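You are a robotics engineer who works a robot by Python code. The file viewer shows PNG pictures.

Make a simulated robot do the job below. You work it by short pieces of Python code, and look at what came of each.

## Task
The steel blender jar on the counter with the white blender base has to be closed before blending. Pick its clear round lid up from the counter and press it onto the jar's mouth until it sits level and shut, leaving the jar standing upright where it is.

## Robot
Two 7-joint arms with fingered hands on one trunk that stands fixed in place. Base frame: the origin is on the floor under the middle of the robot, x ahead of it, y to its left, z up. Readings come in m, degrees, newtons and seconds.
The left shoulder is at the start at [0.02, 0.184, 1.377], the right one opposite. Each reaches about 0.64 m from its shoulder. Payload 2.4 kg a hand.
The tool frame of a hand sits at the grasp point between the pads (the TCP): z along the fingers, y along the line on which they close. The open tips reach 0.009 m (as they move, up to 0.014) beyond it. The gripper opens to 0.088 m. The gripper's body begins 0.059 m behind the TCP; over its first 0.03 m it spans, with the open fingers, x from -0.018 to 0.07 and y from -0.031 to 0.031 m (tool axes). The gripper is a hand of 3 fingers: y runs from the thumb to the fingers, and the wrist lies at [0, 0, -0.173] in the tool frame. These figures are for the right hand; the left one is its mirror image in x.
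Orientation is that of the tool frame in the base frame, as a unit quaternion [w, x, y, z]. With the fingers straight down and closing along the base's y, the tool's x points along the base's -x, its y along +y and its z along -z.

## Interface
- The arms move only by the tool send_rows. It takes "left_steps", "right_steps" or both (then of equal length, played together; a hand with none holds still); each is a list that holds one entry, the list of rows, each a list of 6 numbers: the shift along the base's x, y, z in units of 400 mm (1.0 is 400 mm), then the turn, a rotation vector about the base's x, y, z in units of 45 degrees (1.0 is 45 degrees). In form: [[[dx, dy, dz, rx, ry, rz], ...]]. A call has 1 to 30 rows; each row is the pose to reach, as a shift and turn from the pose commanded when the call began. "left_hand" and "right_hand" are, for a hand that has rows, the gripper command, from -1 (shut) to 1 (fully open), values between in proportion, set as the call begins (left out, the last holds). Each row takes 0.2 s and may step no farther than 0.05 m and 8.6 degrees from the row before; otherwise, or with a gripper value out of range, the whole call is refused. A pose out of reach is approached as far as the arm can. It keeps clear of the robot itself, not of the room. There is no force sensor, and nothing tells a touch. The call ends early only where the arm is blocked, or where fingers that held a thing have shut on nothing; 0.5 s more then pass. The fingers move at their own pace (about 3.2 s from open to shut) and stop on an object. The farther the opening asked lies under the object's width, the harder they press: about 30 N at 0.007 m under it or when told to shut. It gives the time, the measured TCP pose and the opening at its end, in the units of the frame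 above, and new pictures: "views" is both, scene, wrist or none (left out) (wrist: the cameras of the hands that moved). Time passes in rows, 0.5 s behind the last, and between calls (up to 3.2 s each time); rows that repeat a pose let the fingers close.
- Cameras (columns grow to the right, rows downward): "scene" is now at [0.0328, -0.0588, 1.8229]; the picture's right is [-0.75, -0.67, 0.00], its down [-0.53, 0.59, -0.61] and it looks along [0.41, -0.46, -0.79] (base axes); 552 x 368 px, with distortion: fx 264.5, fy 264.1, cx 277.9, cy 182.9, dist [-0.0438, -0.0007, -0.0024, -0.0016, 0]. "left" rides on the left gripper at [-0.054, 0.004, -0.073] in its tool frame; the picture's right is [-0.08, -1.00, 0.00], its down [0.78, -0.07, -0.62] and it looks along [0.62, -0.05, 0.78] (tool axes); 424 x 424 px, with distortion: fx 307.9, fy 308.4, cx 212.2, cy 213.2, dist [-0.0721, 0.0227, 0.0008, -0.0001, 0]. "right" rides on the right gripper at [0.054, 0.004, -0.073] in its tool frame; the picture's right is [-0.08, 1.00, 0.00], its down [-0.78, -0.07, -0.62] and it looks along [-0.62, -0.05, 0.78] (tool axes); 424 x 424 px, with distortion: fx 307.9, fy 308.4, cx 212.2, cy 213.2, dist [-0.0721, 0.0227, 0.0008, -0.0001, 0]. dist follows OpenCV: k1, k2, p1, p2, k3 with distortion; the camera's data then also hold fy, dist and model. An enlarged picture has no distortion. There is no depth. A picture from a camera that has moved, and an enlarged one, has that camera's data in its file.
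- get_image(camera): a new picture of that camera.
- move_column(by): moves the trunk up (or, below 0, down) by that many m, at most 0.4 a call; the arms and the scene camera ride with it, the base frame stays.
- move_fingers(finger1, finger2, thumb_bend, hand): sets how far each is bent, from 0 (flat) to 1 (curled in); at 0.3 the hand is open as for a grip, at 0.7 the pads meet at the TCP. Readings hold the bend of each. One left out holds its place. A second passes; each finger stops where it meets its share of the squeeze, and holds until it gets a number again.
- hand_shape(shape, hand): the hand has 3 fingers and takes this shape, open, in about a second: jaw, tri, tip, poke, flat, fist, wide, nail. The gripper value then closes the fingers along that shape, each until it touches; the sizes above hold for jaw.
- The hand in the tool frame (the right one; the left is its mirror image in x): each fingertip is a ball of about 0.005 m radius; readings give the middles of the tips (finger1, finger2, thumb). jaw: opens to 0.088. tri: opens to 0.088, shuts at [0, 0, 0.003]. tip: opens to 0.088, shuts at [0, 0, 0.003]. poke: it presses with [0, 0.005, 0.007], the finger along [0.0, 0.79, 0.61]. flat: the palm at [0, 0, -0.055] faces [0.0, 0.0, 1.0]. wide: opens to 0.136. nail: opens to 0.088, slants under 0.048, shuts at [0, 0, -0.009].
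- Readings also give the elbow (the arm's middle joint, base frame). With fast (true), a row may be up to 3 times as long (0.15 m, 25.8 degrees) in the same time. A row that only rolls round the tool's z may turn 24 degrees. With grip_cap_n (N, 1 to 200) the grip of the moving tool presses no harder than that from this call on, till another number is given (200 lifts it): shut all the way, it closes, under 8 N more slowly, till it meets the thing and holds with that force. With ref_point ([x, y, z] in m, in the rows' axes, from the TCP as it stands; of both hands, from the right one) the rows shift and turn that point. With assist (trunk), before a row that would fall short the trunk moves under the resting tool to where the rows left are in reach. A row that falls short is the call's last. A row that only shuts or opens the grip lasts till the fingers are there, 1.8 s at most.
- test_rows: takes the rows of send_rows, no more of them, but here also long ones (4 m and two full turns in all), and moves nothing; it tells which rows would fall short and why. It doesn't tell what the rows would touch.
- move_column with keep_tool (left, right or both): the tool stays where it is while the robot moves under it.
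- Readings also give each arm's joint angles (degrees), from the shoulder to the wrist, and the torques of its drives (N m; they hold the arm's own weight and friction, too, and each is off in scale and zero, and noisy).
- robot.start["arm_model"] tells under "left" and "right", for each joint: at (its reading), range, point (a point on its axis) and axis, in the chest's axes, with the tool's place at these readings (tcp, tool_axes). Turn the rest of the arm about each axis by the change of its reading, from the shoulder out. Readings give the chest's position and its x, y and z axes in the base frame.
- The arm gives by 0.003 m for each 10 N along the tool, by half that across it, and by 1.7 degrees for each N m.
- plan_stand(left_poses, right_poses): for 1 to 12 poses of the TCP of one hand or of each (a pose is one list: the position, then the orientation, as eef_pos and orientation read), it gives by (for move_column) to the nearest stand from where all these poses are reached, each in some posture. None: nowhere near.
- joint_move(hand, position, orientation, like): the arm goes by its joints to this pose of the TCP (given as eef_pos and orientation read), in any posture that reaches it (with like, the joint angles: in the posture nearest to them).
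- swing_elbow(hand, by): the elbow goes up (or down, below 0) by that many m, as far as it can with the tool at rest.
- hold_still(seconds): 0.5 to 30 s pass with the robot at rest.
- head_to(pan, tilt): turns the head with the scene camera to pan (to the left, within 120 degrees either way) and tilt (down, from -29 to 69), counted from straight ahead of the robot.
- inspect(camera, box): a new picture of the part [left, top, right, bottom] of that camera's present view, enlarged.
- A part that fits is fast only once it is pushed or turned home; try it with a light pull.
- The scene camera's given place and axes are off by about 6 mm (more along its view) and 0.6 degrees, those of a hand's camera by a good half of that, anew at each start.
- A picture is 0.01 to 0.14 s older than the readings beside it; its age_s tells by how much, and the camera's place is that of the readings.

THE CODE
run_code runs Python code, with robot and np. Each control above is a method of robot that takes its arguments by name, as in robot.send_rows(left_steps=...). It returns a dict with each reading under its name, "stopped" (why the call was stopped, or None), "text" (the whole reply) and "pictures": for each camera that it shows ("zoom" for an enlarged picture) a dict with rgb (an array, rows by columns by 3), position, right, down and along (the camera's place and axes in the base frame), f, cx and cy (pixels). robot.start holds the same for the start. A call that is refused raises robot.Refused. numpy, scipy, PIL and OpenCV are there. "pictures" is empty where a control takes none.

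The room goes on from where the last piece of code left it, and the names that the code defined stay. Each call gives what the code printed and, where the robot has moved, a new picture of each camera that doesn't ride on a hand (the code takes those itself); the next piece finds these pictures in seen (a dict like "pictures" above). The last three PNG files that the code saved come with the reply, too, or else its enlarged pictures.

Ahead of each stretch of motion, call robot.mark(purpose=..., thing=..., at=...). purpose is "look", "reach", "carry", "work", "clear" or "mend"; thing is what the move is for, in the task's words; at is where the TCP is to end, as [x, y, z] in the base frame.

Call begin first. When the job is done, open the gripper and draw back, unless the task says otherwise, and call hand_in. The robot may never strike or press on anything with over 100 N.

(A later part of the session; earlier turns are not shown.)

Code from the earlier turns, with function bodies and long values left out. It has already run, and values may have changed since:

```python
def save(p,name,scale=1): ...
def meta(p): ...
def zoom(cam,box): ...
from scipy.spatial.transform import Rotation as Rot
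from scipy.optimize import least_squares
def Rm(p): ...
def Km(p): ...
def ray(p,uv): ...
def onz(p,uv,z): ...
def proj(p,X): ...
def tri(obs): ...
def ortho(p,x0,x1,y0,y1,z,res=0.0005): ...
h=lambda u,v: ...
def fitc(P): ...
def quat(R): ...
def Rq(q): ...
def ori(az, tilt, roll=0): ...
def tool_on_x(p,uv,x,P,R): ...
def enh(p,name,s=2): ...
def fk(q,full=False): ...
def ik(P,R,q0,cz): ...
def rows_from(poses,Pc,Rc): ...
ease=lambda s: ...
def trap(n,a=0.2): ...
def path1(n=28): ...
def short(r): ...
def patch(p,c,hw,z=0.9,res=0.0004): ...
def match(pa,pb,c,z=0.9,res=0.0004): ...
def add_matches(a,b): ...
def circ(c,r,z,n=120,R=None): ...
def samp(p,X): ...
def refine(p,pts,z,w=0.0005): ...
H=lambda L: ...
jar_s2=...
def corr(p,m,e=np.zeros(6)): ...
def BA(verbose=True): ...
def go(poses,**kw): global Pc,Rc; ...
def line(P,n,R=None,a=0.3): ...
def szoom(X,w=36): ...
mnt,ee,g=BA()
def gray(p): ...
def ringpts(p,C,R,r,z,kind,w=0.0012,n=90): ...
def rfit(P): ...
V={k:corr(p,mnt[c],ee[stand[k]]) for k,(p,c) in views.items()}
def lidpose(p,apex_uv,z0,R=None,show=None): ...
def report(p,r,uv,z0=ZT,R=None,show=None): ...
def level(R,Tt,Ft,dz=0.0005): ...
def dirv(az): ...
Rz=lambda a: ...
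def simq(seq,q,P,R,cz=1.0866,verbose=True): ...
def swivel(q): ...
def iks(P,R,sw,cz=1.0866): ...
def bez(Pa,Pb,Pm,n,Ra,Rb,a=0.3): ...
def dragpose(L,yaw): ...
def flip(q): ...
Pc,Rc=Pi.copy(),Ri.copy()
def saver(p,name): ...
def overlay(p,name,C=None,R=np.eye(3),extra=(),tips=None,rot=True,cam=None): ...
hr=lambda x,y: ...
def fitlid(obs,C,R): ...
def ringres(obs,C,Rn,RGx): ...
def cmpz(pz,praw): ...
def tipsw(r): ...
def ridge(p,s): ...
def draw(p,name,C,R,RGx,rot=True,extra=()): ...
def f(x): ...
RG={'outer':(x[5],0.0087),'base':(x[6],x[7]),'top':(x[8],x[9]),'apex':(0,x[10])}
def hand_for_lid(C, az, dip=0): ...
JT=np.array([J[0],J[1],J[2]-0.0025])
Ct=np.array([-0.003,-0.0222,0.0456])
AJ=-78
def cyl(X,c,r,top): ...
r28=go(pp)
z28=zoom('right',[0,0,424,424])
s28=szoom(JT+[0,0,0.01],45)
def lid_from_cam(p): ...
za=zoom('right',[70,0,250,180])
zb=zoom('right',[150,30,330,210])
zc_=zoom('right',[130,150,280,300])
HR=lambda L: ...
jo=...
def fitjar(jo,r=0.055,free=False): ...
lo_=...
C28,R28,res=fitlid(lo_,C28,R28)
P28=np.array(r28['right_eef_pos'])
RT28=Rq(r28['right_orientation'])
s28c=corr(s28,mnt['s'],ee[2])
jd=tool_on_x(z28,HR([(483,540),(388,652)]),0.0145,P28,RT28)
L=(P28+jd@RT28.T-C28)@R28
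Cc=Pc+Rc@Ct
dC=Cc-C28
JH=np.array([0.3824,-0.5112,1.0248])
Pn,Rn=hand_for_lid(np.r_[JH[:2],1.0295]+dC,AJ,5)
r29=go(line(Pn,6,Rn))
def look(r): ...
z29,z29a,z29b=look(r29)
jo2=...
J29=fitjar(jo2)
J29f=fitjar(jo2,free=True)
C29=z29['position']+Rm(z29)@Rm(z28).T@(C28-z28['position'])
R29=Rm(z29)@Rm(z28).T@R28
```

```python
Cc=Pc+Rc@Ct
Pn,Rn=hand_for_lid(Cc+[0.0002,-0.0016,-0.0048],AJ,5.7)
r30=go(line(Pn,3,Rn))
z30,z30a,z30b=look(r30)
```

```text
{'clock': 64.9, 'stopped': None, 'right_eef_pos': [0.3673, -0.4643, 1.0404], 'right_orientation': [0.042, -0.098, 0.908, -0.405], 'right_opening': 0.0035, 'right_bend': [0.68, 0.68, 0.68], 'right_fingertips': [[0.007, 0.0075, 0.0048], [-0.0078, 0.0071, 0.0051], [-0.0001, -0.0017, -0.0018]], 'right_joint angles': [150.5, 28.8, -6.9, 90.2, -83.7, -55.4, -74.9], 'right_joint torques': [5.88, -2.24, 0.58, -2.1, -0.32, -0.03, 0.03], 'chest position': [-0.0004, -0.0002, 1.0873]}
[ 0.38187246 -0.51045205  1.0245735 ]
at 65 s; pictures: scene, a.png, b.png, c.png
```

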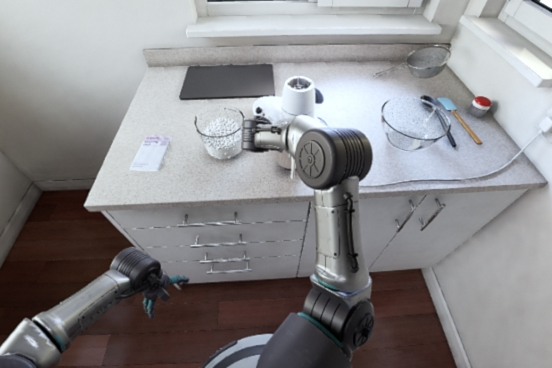

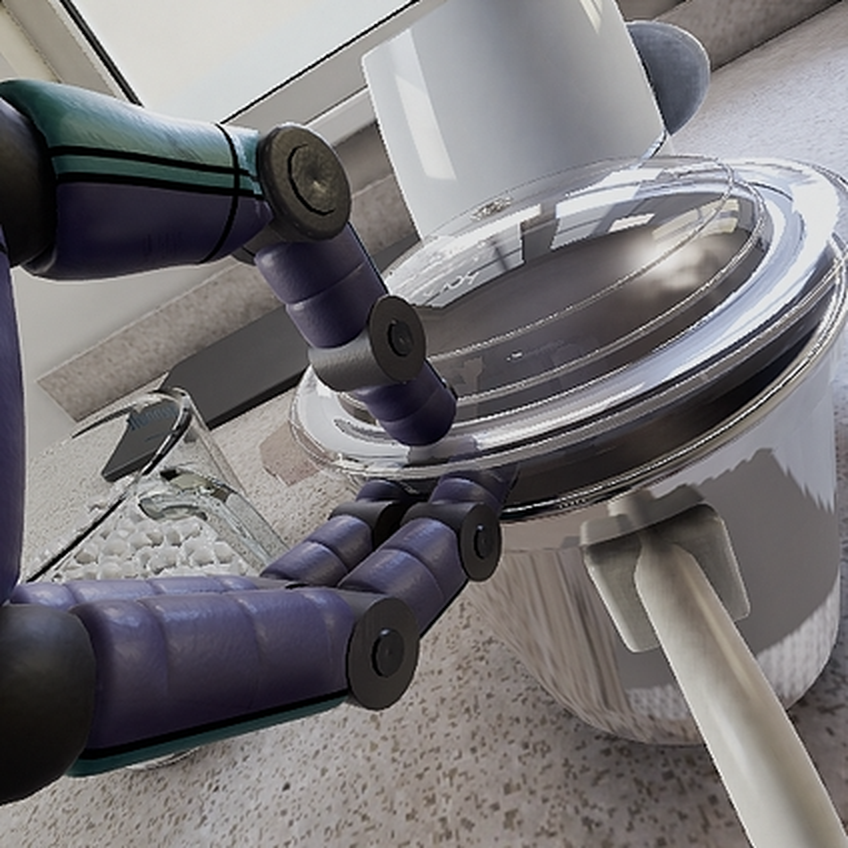

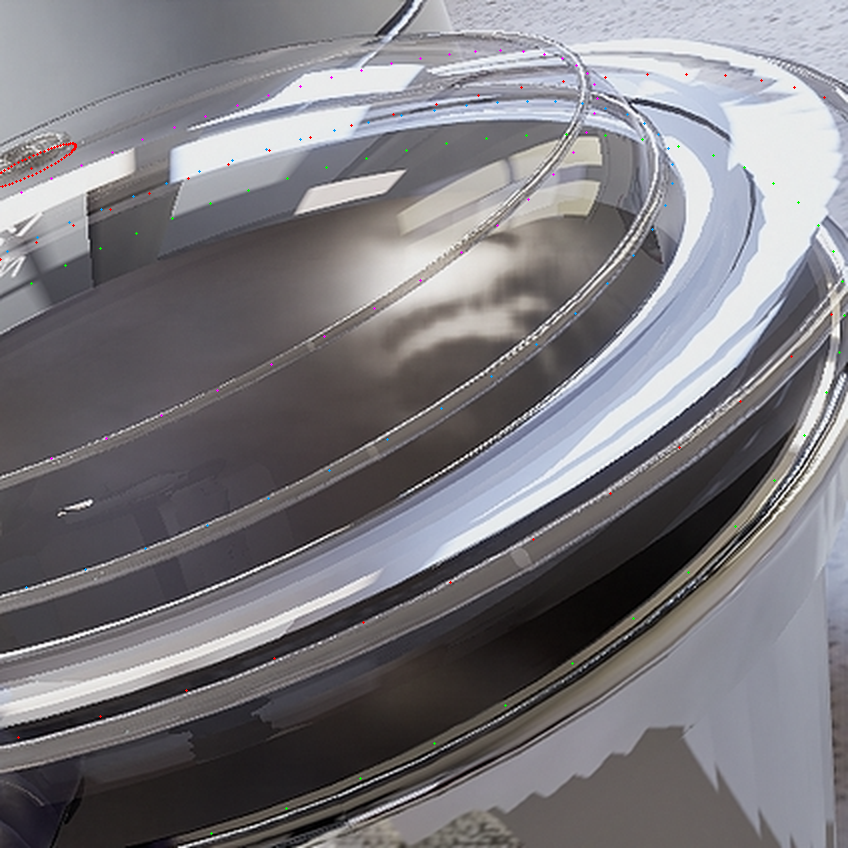

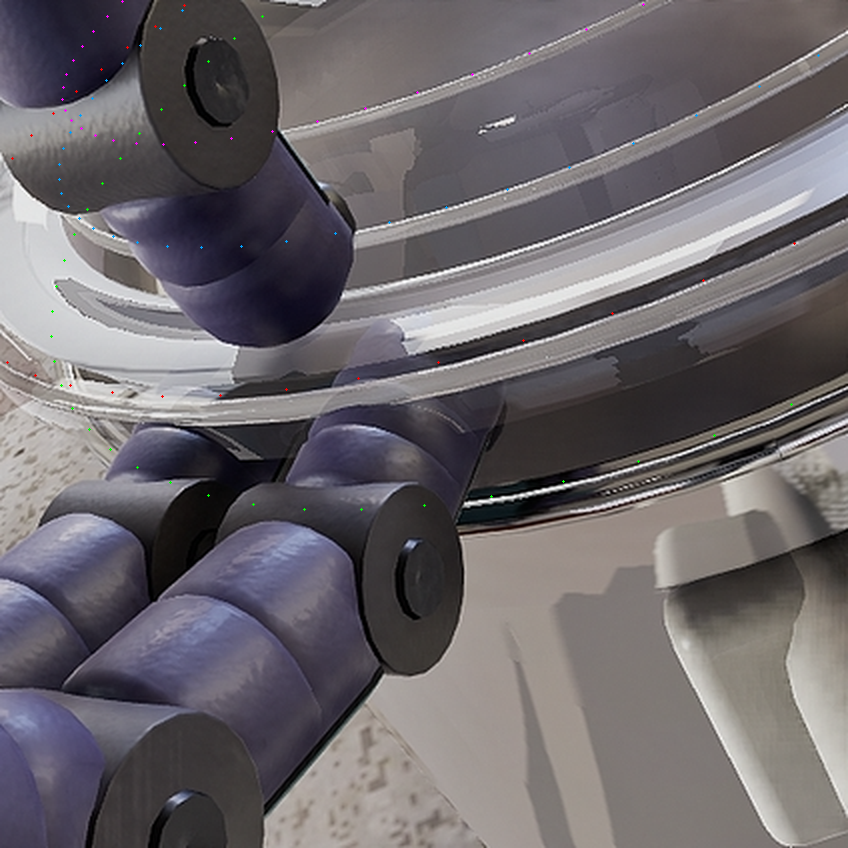

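```python
jo3=[(z30a,'jar',HR([(822,235),(843,290),(835,380),(798,480),(720,572),(620,658),(500,731),(370,790),(230,838)])),
     (z30b,'jar',HR([(470,513),(600,491),(720,455),(835,410),(103,450),(66,380)]))]
J30=fitjar(jo3);J30f=fitjar(jo3,free=True)
lo3=[(z30a,'top',HR([(5,478),(150,425),(312,345),(450,252),(535,175),(584,85),(550,45),(450,35),(300,66)])),
 (z30a,'base',HR([(5,603),(200,534),(374,452),(520,350),(615,258),(660,170),(620,105)])),
 (z30a,'outer',HR([(10,756),(250,681),(520,556),(700,432),(835,295),(830,88),(750,53),(650,43)])),
 (z30b,'outer',HR([(10,380),(100,409),(220,413),(400,389),(600,331),(835,240)])),
 (z30b,'base',HR([(68,222),(125,250),(365,236),(600,165),(840,45)])),(z30a,'apex',hr(27,155))]
C30,R30,res=fitlid(lo3,C29-[0,0,0.003],R29);print(C30,np.degrees(R30[:2,2]),res.round(1))
print((J30-C30).round(4),(J30f[:3]-C30).round(4))
print('tips above bead',(tipsw(r30)-J30).round(4), Rq(r30['right_orientation']).T@(z30['position']-r30['right_eef_pos']))
s30=szoom(JT+[0,0,0.01],45);save(s30,'c.png',2)
s30c=corr(s30,mnt['s'],ee[2]);draw(s30c,'c.png',np.array([0.3769,-0.5081,1.025+(C30-J30)[2]]),R30,RG,rot=False,extra=[circ((0.3769,-0.5081),0.056,1.025,72)])
draw(z30,'a.png',C30,R30,RG,extra=[circ(J30[:2],0.055,J30[2],72)])
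```

```text
[ 0.3822 -0.5112  1.0233] [-0.3  0.2  0.7 -0.4 -0.4 -0.5 -0.1  0.4  0.8  0.3 -0.1 -0.2 -0.3 -0.3
  0.1]
[ 0.3823 -0.5113  1.024  -0.0045 -0.0154] [-0.3  0.2  0.6 -0.3 -0.3 -0.4 -0.   0.4  0.7  0.1 -0.2 -0.2 -0.3 -0.5
  0.3]
[ 0.38236022 -0.5100566   1.02603424] [ 0.43712202 -3.19701688] [ 2.   0.3 -0.4  0.7  1.1  0.2  1.7  1.8  3.5 -0.2  0.2 -1.6  0.4  0.7
  0.3  2.5  0.1  0.6 -0.8  0.2 -0.1 -0.1 -2.5 -3.1 -0.7 -1.1 -0.5 -0.4
  1.1 -1.3  0.4  0.2  0.8 -0.7 -0.6  4.6 12.4]
[-0.0002 -0.0012 -0.0027] [-0.0001 -0.0012 -0.002 ]
tips above bead [[-0.0221  0.0468  0.0083]
 [-0.0075  0.0495  0.0083]
 [-0.0148  0.0471  0.0195]] [ 0.05340775  0.00548814 -0.07333637]
at 65 s; pictures: c.png, a.png
```

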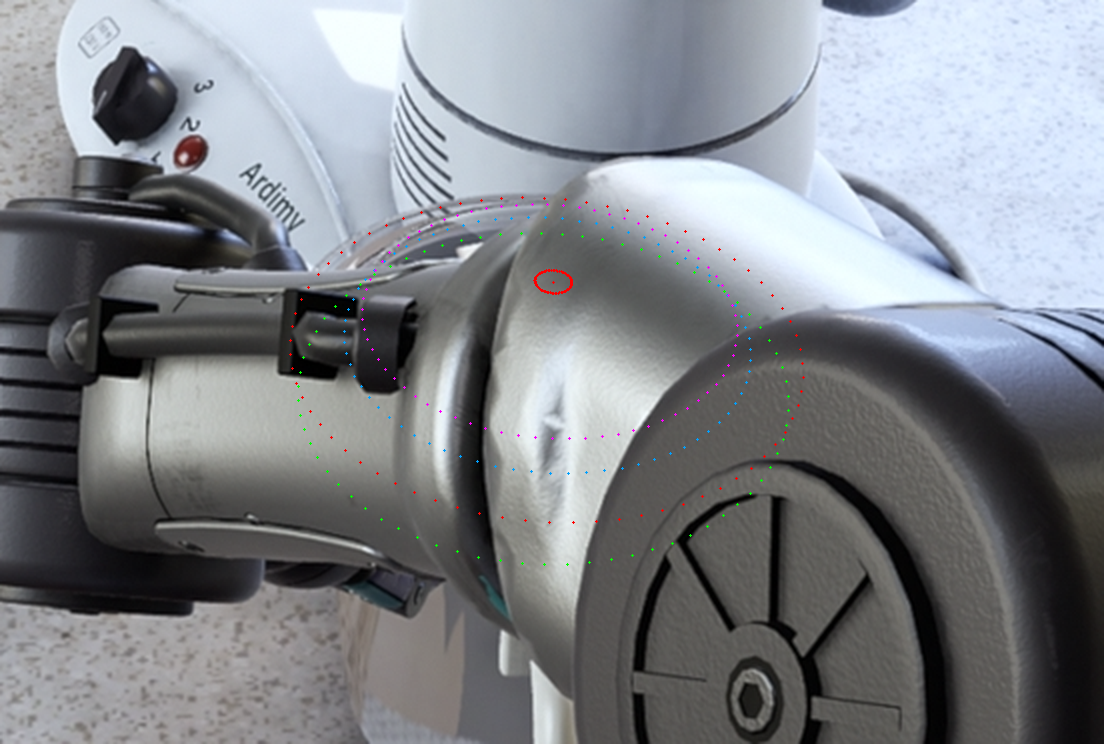

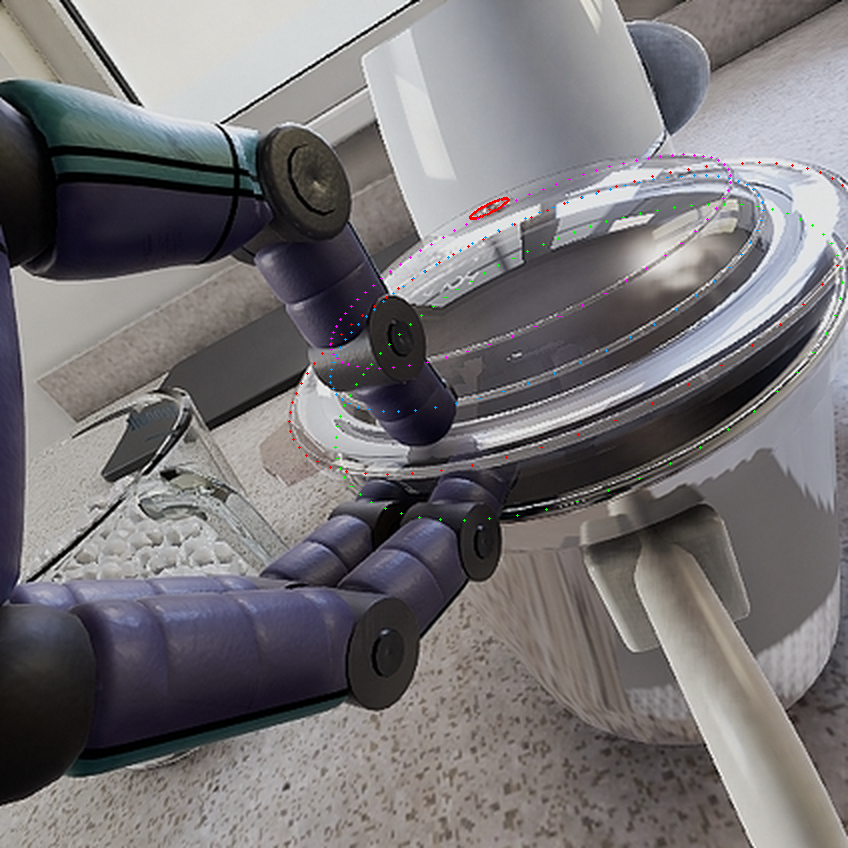

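```python
bk=-dirv(AJ)
robot.mark(purpose='clear',thing='clear round lid',at=(Pc+bk*0.018+[0,0,0.002]).tolist())
r31=go([(Pc+bk*a+[0,0,b],Rc) for a,b in ((0.0035,0.001),(0.006,0.0015),(0.006,0.0015))],right_hand=-0.868)
z31,z31a,z31b=look(r31)
```

```text
{'clock': 66.0, 'stopped': None, 'right_eef_pos': [0.367, -0.4572, 1.0404], 'right_orientation': [0.041, -0.098, 0.908, -0.405], 'right_opening': 0.0101, 'right_bend': [0.65, 0.65, 0.66], 'right_fingertips': [[0.0078, 0.0109, 0.0033], [-0.008, 0.0113, 0.0027], [0.0007, -0.011, 0.0036]], 'right_joint angles': [151.1, 28.0, -6.8, 91.6, -83.5, -55.7, -73.9], 'right_joint torques': [5.04, -2.29, 1.03, -2.55, -0.2, -0.03, -0.03], 'chest position': [-0.0004, -0.0003, 1.0873]}
[ 0.38018807 -0.50497283  1.0253246 ]
at 66 s; pictures: scene, a.png, b.png, c.png
```

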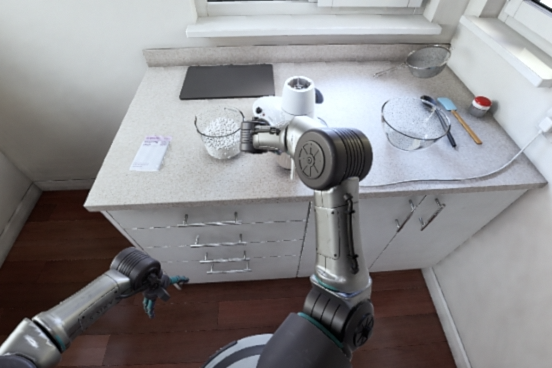

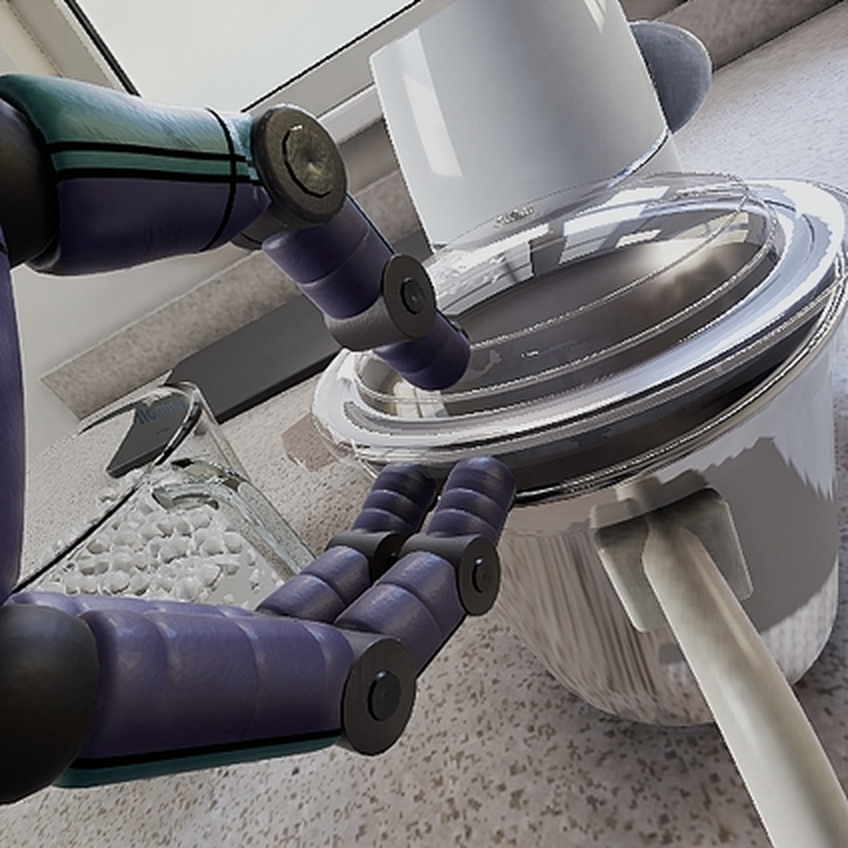

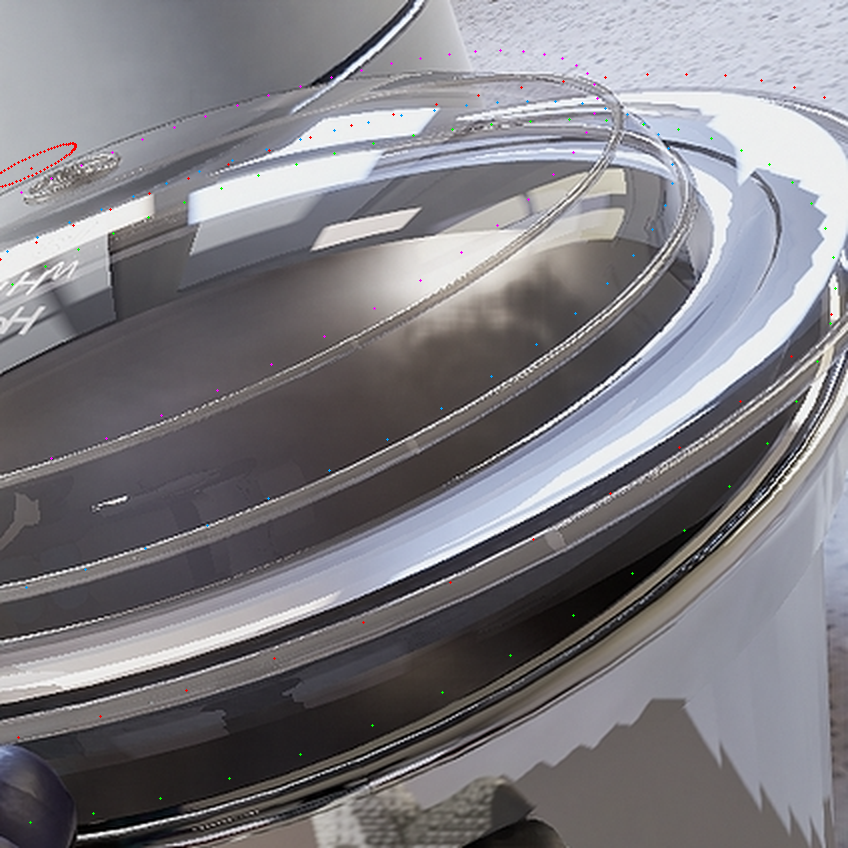

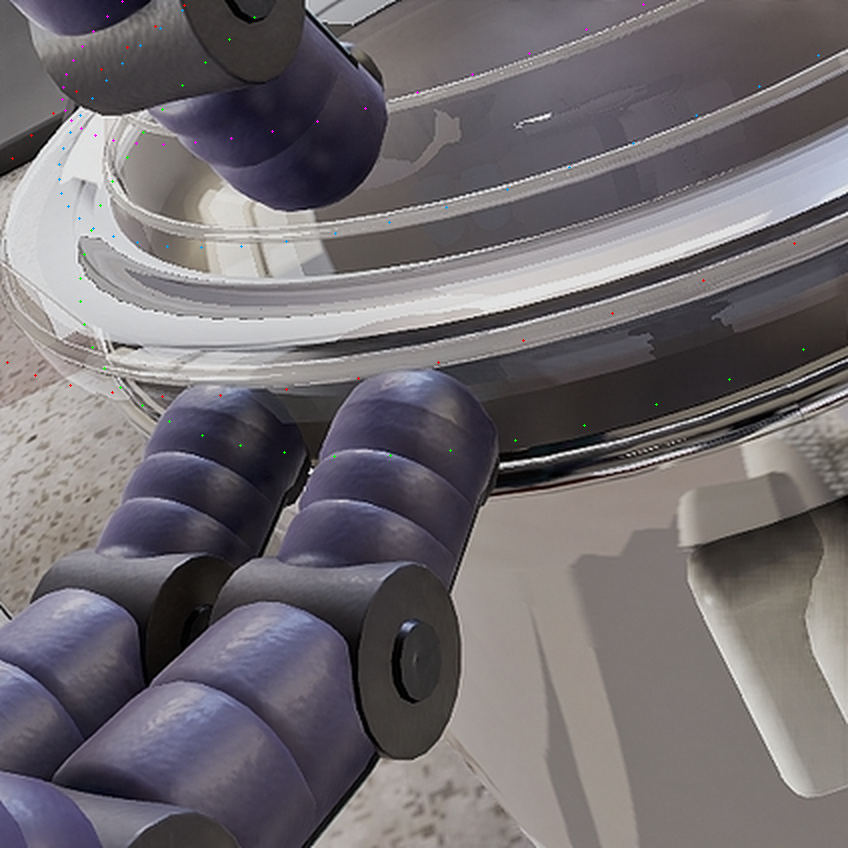

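```python
r32=go([(Pc+bk*a+[0,0,b],Rc) for a,b in ((0.0015,-0.0005),(0.003,-0.0012),(0.005,-0.0018),(0.007,-0.002))],right_hand=-0.77)
z32=zoom('right',[0,0,424,424]);z32a=zoom('right',[90,0,270,180]);z32b=zoom('right',[150,90,330,270])
saver(z32,'a.png');saver(z32a,'b.png');saver(z32b,'c.png')
```

```text
{'clock': 67.1, 'stopped': None, 'right_eef_pos': [0.3649, -0.4517, 1.0374], 'right_orientation': [0.041, -0.098, 0.908, -0.405], 'right_opening': 0.0156, 'right_bend': [0.63, 0.63, 0.63], 'right_fingertips': [[0.0081, 0.0135, 0.0028], [-0.0084, 0.0129, 0.0033], [-0.0007, -0.0136, 0.0023]], 'right_joint angles': [151.4, 27.1, -6.8, 93.5, -83.7, -55.7, -72.1], 'right_joint torques': [5.78, -2.96, 1.16, -2.16, -0.14, -0.11, 0.04], 'chest position': [-0.0004, -0.0003, 1.0873]}
at 67 s; pictures: scene, a.png, b.png, c.png
```

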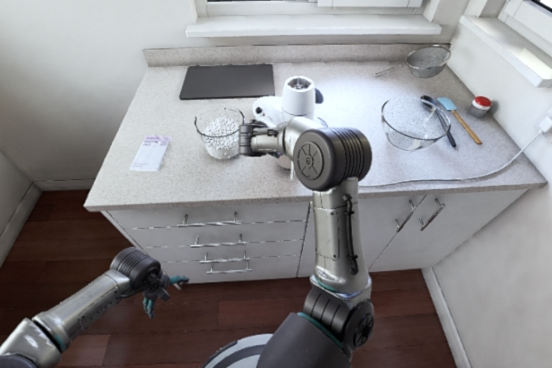

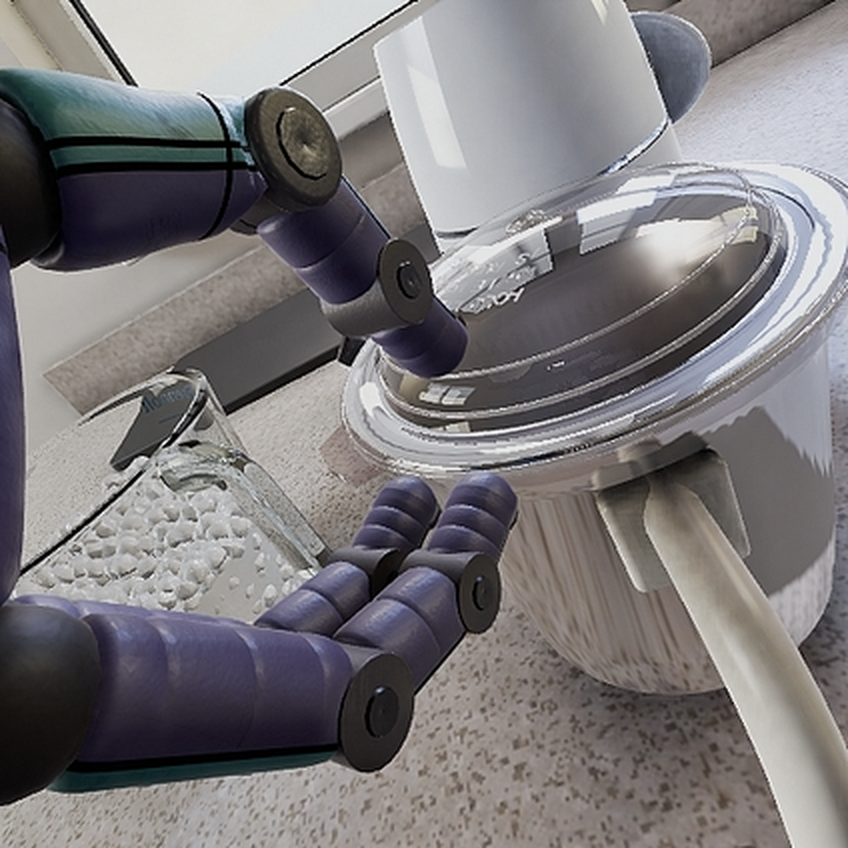

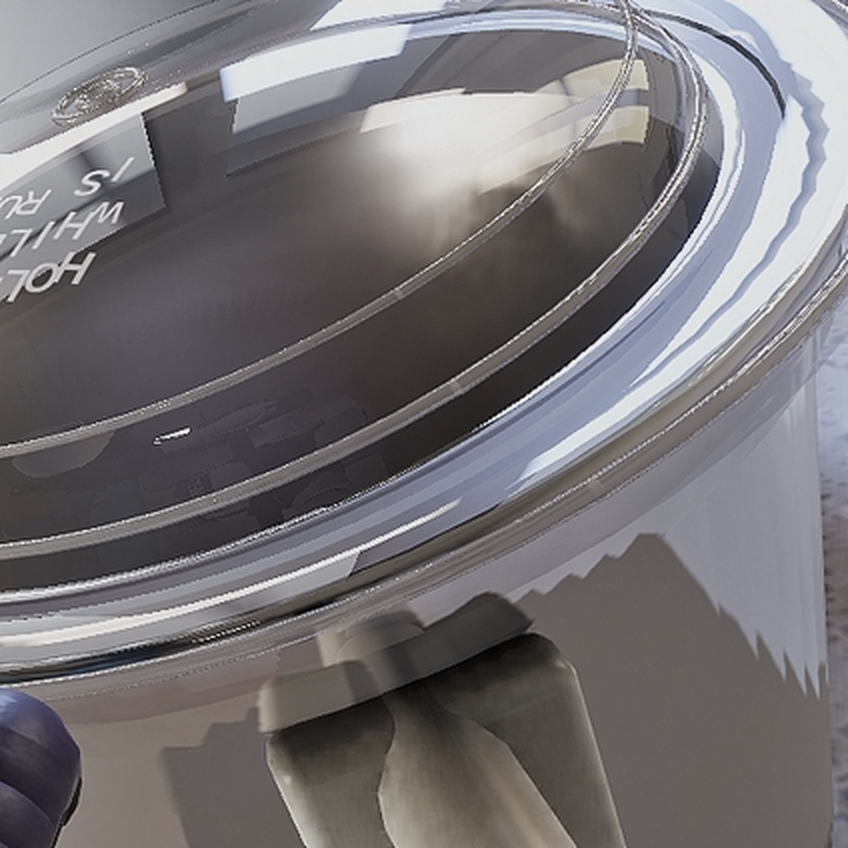

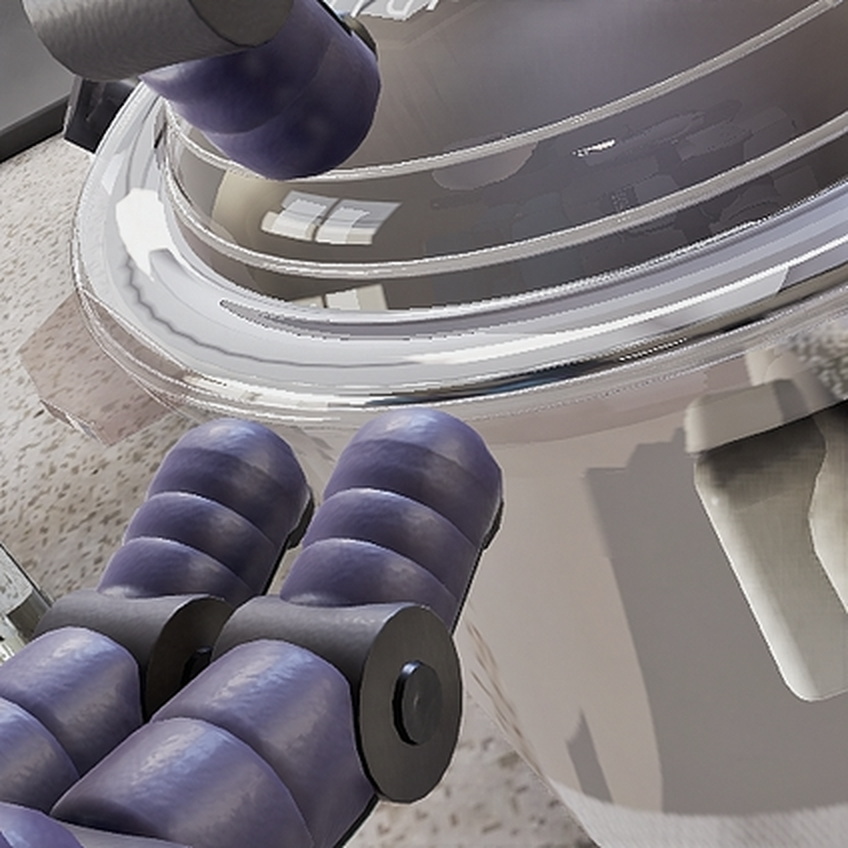

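```python
lo4=[(z32a,'top',HR([(5,453),(150,410),(280,357),(397,294),(520,203),(600,118),(632,30)])),
 (z32a,'base',HR([(5,553),(150,522),(300,465),(456,386),(590,290),(670,190),(701,100),(670,25)])),
 (z32a,'outer',HR([(100,672),(250,634),(400,583),(596,486),(740,384),(835,285)])),
 (z32b,'outer',HR([(125,110),(92,175),(77,255),(100,335),(160,382),(260,408),(350,410),(520,392),(680,353),(830,300)])),
 (z32b,'base',HR([(161,150),(185,222),(260,263),(350,272),(500,252),(680,196),(835,130)])),
 (z32b,'top',HR([(185,143),(400,171),(600,112),(800,20)])),(z32a,'apex',hr(99,96))]
C32,R32,res=fitlid(lo4,C30-[0,0,0.004],np.eye(3));print(C32,np.degrees(R32[:2,2]),res.round(1))
print('jar',J30, 'cam in tool',Rq(r32['right_orientation']).T@(z32['position']-r32['right_eef_pos']))
Rpr=ori(-60,23,270)
tipc=np.array([0,0.003,0.003])
Ptouch=np.array([0.3812,-0.5108,C32[2]+0.028+0.0055])-Rpr@tipc;print(Ptouch)
B=[Pc.copy(),Pc+bk*0.012+[0,0,0.035],Ptouch+[0,0.01,0.035],Ptouch+[0,0,0.006]]
w=Rot.from_matrix(Rpr@Rc.T).as_rotvec();pp=[]
for s in trap(12,0.3):
    P=(1-s)**3*B[0]+3*s*(1-s)**2*B[1]+3*s*s*(1-s)*B[2]+s**3*B[3];pp.append((P,Rot.from_rotvec(w*s).as_matrix()@Rc))
for P,R in pp:
    l=P+R@[0,0.0135,0.003]-C32;print((round(np.hypot(*l[:2])*1e3),round(l[2]*1e3)),end=' ')
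print(robot.test_rows(right_steps=rows_from(pp+[(Ptouch-[0,0,0.025],Rpr)],Pc,Rc))['text'])
simq([pp[-1]],np.array(r32['right_joint angles']),Pc,Rc)
```

```text
[ 0.38058617 -0.50913457  1.01650964] [-0.2647101  -0.27784608] [-1.1  0.3 -0.  -0.2  0.9  0.8  0.5 -1.6 -1.3  0.1 -0.7 -1.5  1.7  1.3
 -4.2  2.6  2.8  0.7 -1.1 -1.7 -0.8 -1.7  0.1  1.8 -0.7 -1.2  0.1  2.
  2.2  1.7  0.5 -0.5 -0.  -1.1 -1.   0.1  0.8 -1.8 -0.  -1.6  0.2 -0.8
  0.3  1.1]
jar [ 0.38220733 -0.51121754  1.02334931] cam in tool [ 0.05460865  0.00386782 -0.07450487]
[ 0.38199466 -0.51217639  1.05394335]
(67, 12) (68, 17) (68, 25) (64, 34) (56, 41) (46, 47) (34, 49) (23, 48) (15, 45) (10, 40) (8, 37) (8, 35) every row is in reach
right fingertips at the last pose, as now bent (base frame): [[0.37, -0.507, 1.021], [0.384, -0.499, 1.021], [0.389, -0.524, 1.032]]
[ 139.   46.   14.   45.  -57.  -72. -141.] 0.0 maxstep 9 elbow [ 0.152 -0.351  1.199] wrist [ 0.348 -0.454  1.219]
at 67 s; pictures: scene
```

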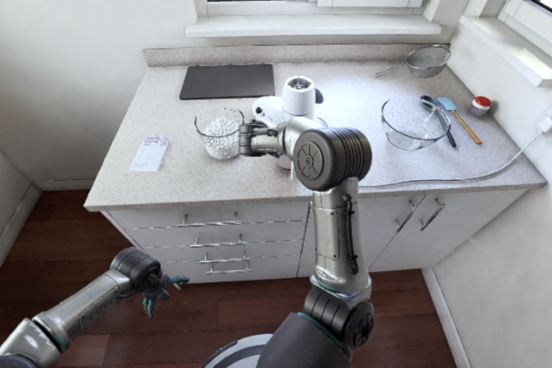

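```python
B=[Pc.copy(),Pc+bk*0.014+[0,0,0.035],Ptouch+[0,0.01,0.035],Ptouch+[0,0,0.012]]
pp=[]
for s in trap(12,0.3):
    P=(1-s)**3*B[0]+3*s*(1-s)**2*B[1]+3*s*s*(1-s)*B[2]+s**3*B[3];pp.append((P,Rot.from_rotvec(w*s).as_matrix()@Rc))
robot.mark(purpose='reach',thing='clear round lid',at=Ptouch.tolist())
r33=go(pp)
z33=zoom('right',[0,0,424,424]);saver(z33,'a.png')
draw(z33,'b.png',C32,R32,RG,extra=[circ(J30[:2],0.055,J30[2],72)])
```

```text
{'clock': 69.8, 'stopped': None, 'right_eef_pos': [0.3815, -0.5121, 1.0637], 'right_orientation': [0.049, -0.252, 0.947, -0.194], 'right_opening': 0.0156, 'right_bend': [0.63, 0.63, 0.64], 'right_fingertips': [[0.0081, 0.0135, 0.0028], [-0.0084, 0.0129, 0.0033], [-0.0007, -0.0136, 0.0023]], 'right_joint angles': [138.8, 44.7, 12.1, 43.9, -55.2, -72.6, -141.6], 'right_joint torques': [5.64, -4.11, 1.33, -1.85, -0.12, 0.12, 0.05], 'chest position': [-0.0004, -0.0004, 1.0873]}
at 70 s; pictures: scene, a.png, b.png
```

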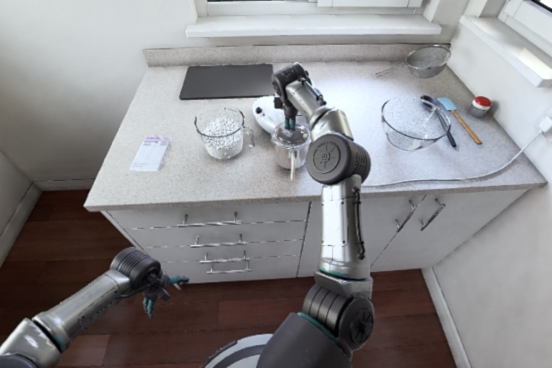

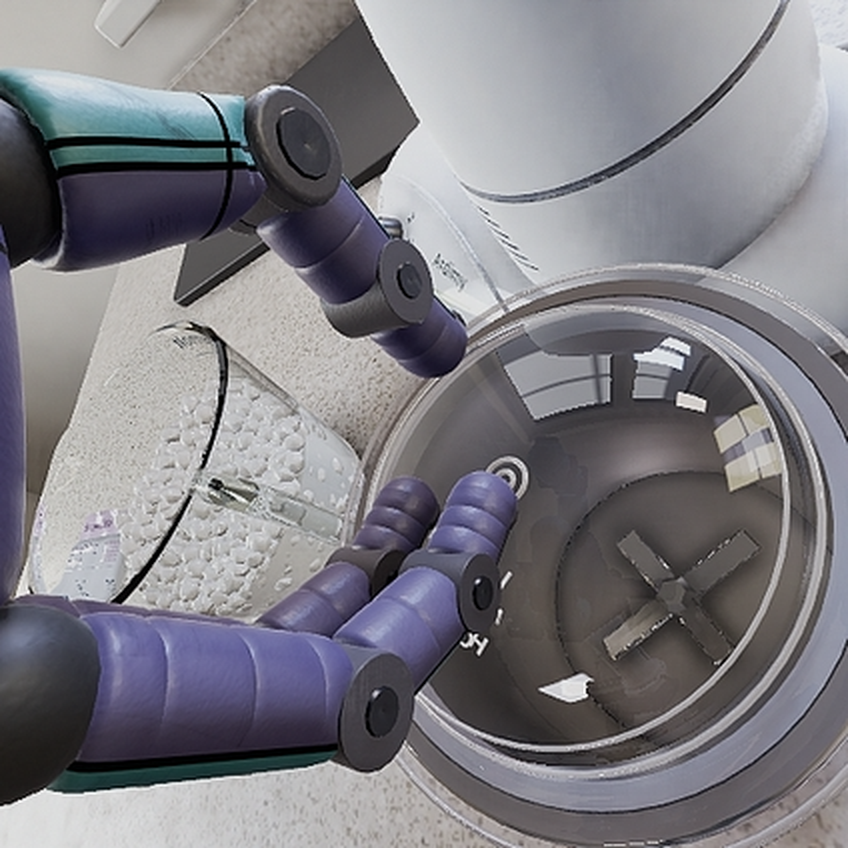

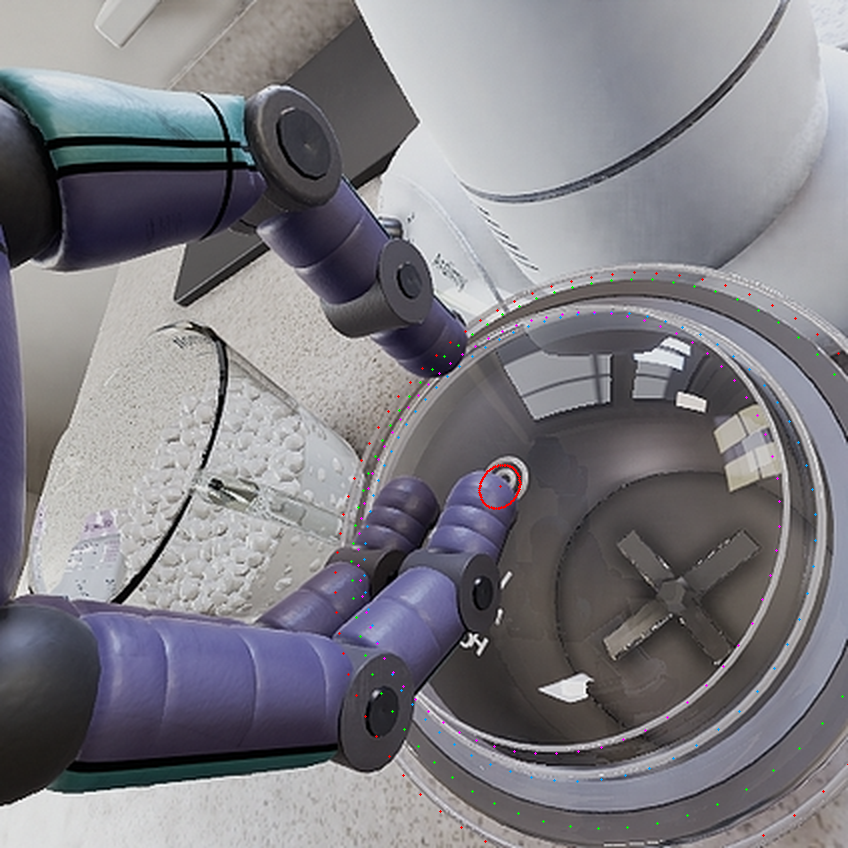

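```python
BOX=[267,117,318,157]
sA=zoom('scene',BOX);save(sA,'a.png',2)
def force(r,r0):
    P,R,pts,axs=fk(r['right_joint angles'],True);Jv=np.cross(axs,P-pts)
    dt=np.array(r['right_joint torques'])-np.array(r0['right_joint torques']);W=1/np.array([.5,.4,.3,.3,.1,.1,.1])
    return -np.linalg.lstsq(Jv*W[:,None],dt*W,rcond=None)[0]
robot.mark(purpose='work',thing='clear round lid',at=(Ptouch-[0,0,0.002]).tolist())
r34=go(line(Ptouch-[0,0,0.005],10),right_hand=-1,grip_cap_n=22)
print(force(r34,r33).round(1))
sB=zoom('scene',BOX);save(sB,'b.png',2)
z34=zoom('right',[0,0,424,424]);saver(z34,'c.png')
```

```text
{'clock': 72.7, 'stopped': None, 'right_eef_pos': [0.3824, -0.5122, 1.0492], 'right_orientation': [0.049, -0.252, 0.947, -0.194], 'right_opening': 0.0, 'right_bend': [0.75, 0.75, 0.83], 'right_fingertips': [[0.0084, -0.0023, 0.0014], [-0.0084, -0.0033, 0.001], [-0.0007, 0.0028, 0.0]], 'right_joint angles': [139.2, 45.7, 10.9, 48.0, -56.2, -69.5, -139.1], 'right_joint torques': [5.44, -3.61, 1.38, -1.91, -0.11, 0.01, 0.01], 'chest position': [-0.0004, -0.0003, 1.0873]}
[ 0.5 -0.   0.4]
at 74 s; pictures: scene, a.png, b.png, c.png
```

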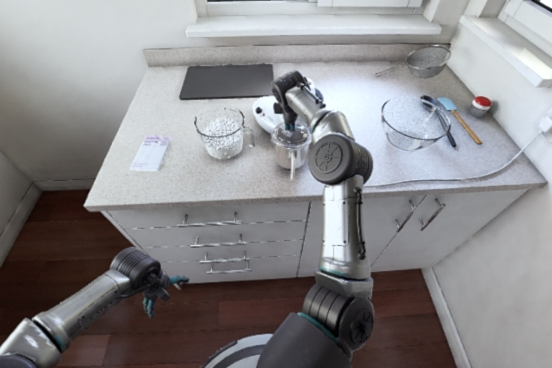

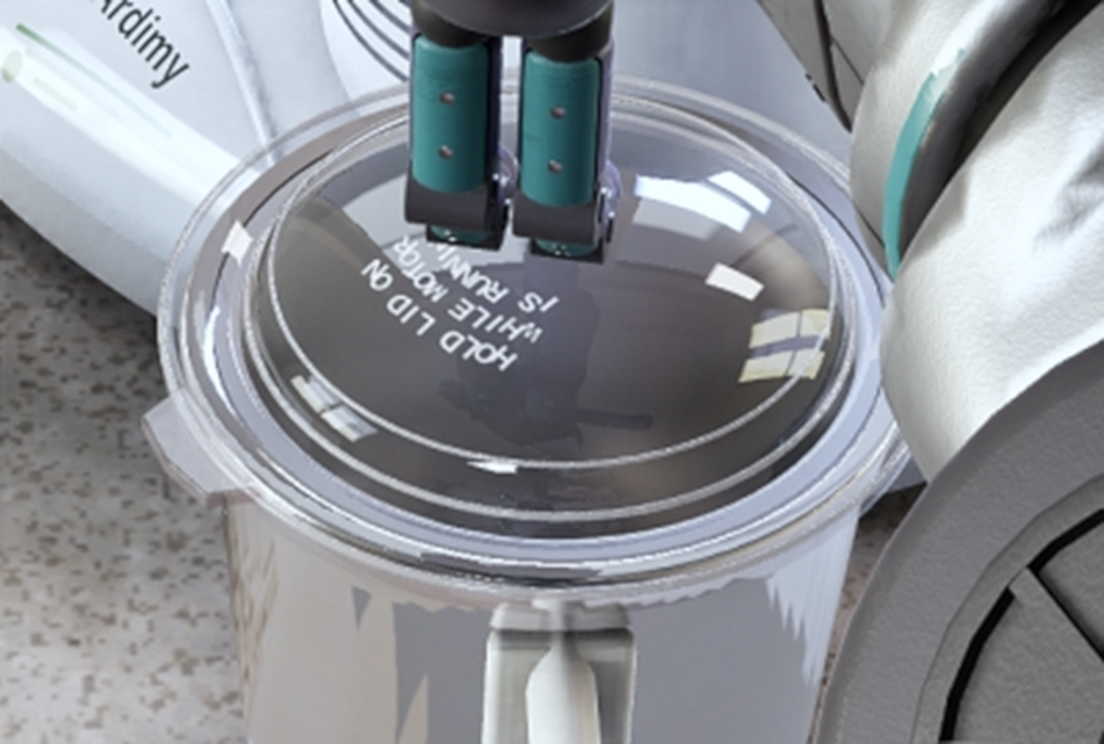

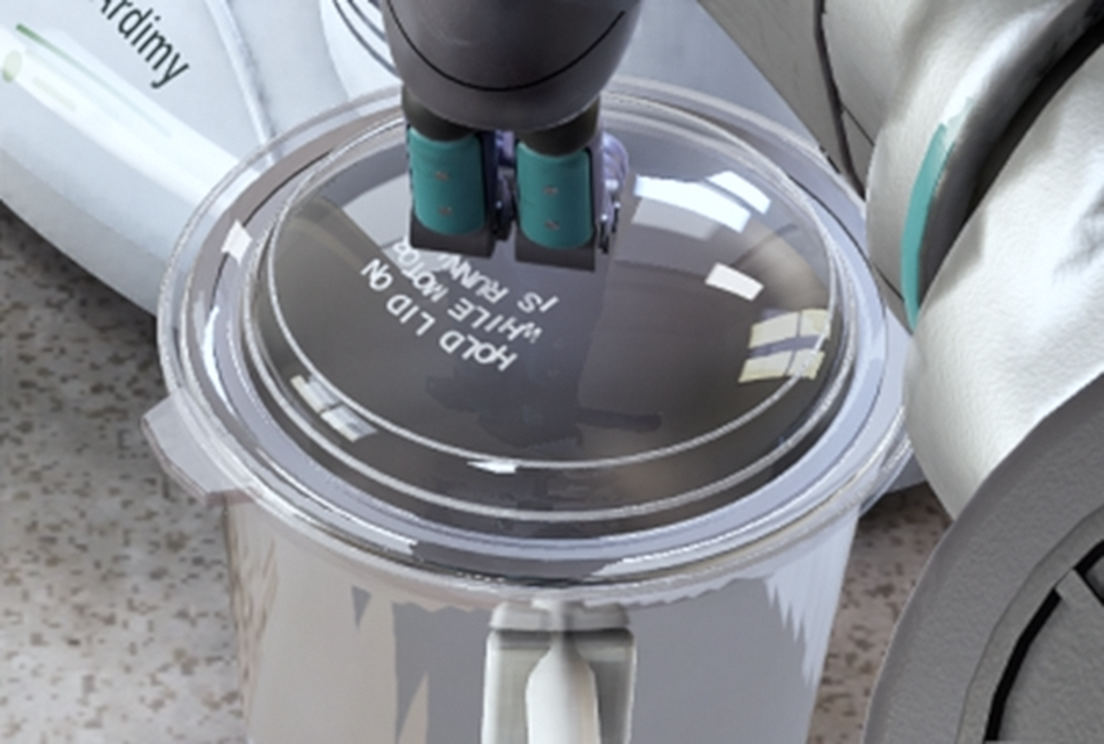

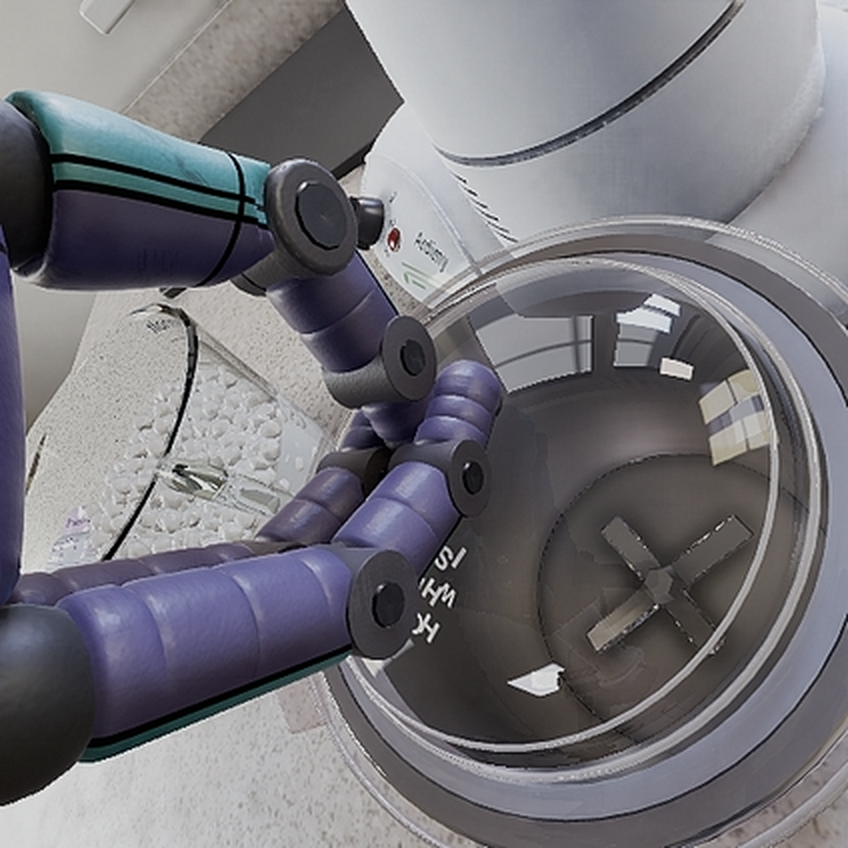

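```python
sh=-dirv(-60)*0.003
r35=go([(Pc+sh*a+[0,0,-b],Rc) for a,b in ((0.6,0.0003),(1,0.0015),(1,0.0035),(1,0.0055),(1,0.007),(1,0.008))])
print(force(r35,r33).round(1),Pc)
sC=zoom('scene',BOX);save(sC,'b.png',2)
z35=zoom('right',[0,0,424,424]);saver(z35,'c.png')
```

```text
{'clock': 77.5, 'stopped': None, 'right_eef_pos': [0.3815, -0.5098, 1.0445], 'right_orientation': [0.05, -0.252, 0.947, -0.194], 'right_opening': 0.0, 'right_bend': [0.82, 0.81, 1.0], 'right_fingertips': [[0.0082, -0.0109, -0.0031], [-0.0081, -0.0106, -0.0036], [-0.0003, 0.0149, -0.0135]], 'right_joint angles': [140.9, 46.2, 9.8, 51.6, -57.1, -68.0, -137.1], 'right_joint torques': [1.15, -1.61, 0.4, 0.52, 0.5, -0.6, -0.02], 'chest position': [-0.0007, 0.0001, 1.0873]}
[ 0.6 -1.4 10.9] [ 0.38049466 -0.50957832  1.04094335]
at 77 s; pictures: scene, b.png, c.png
```

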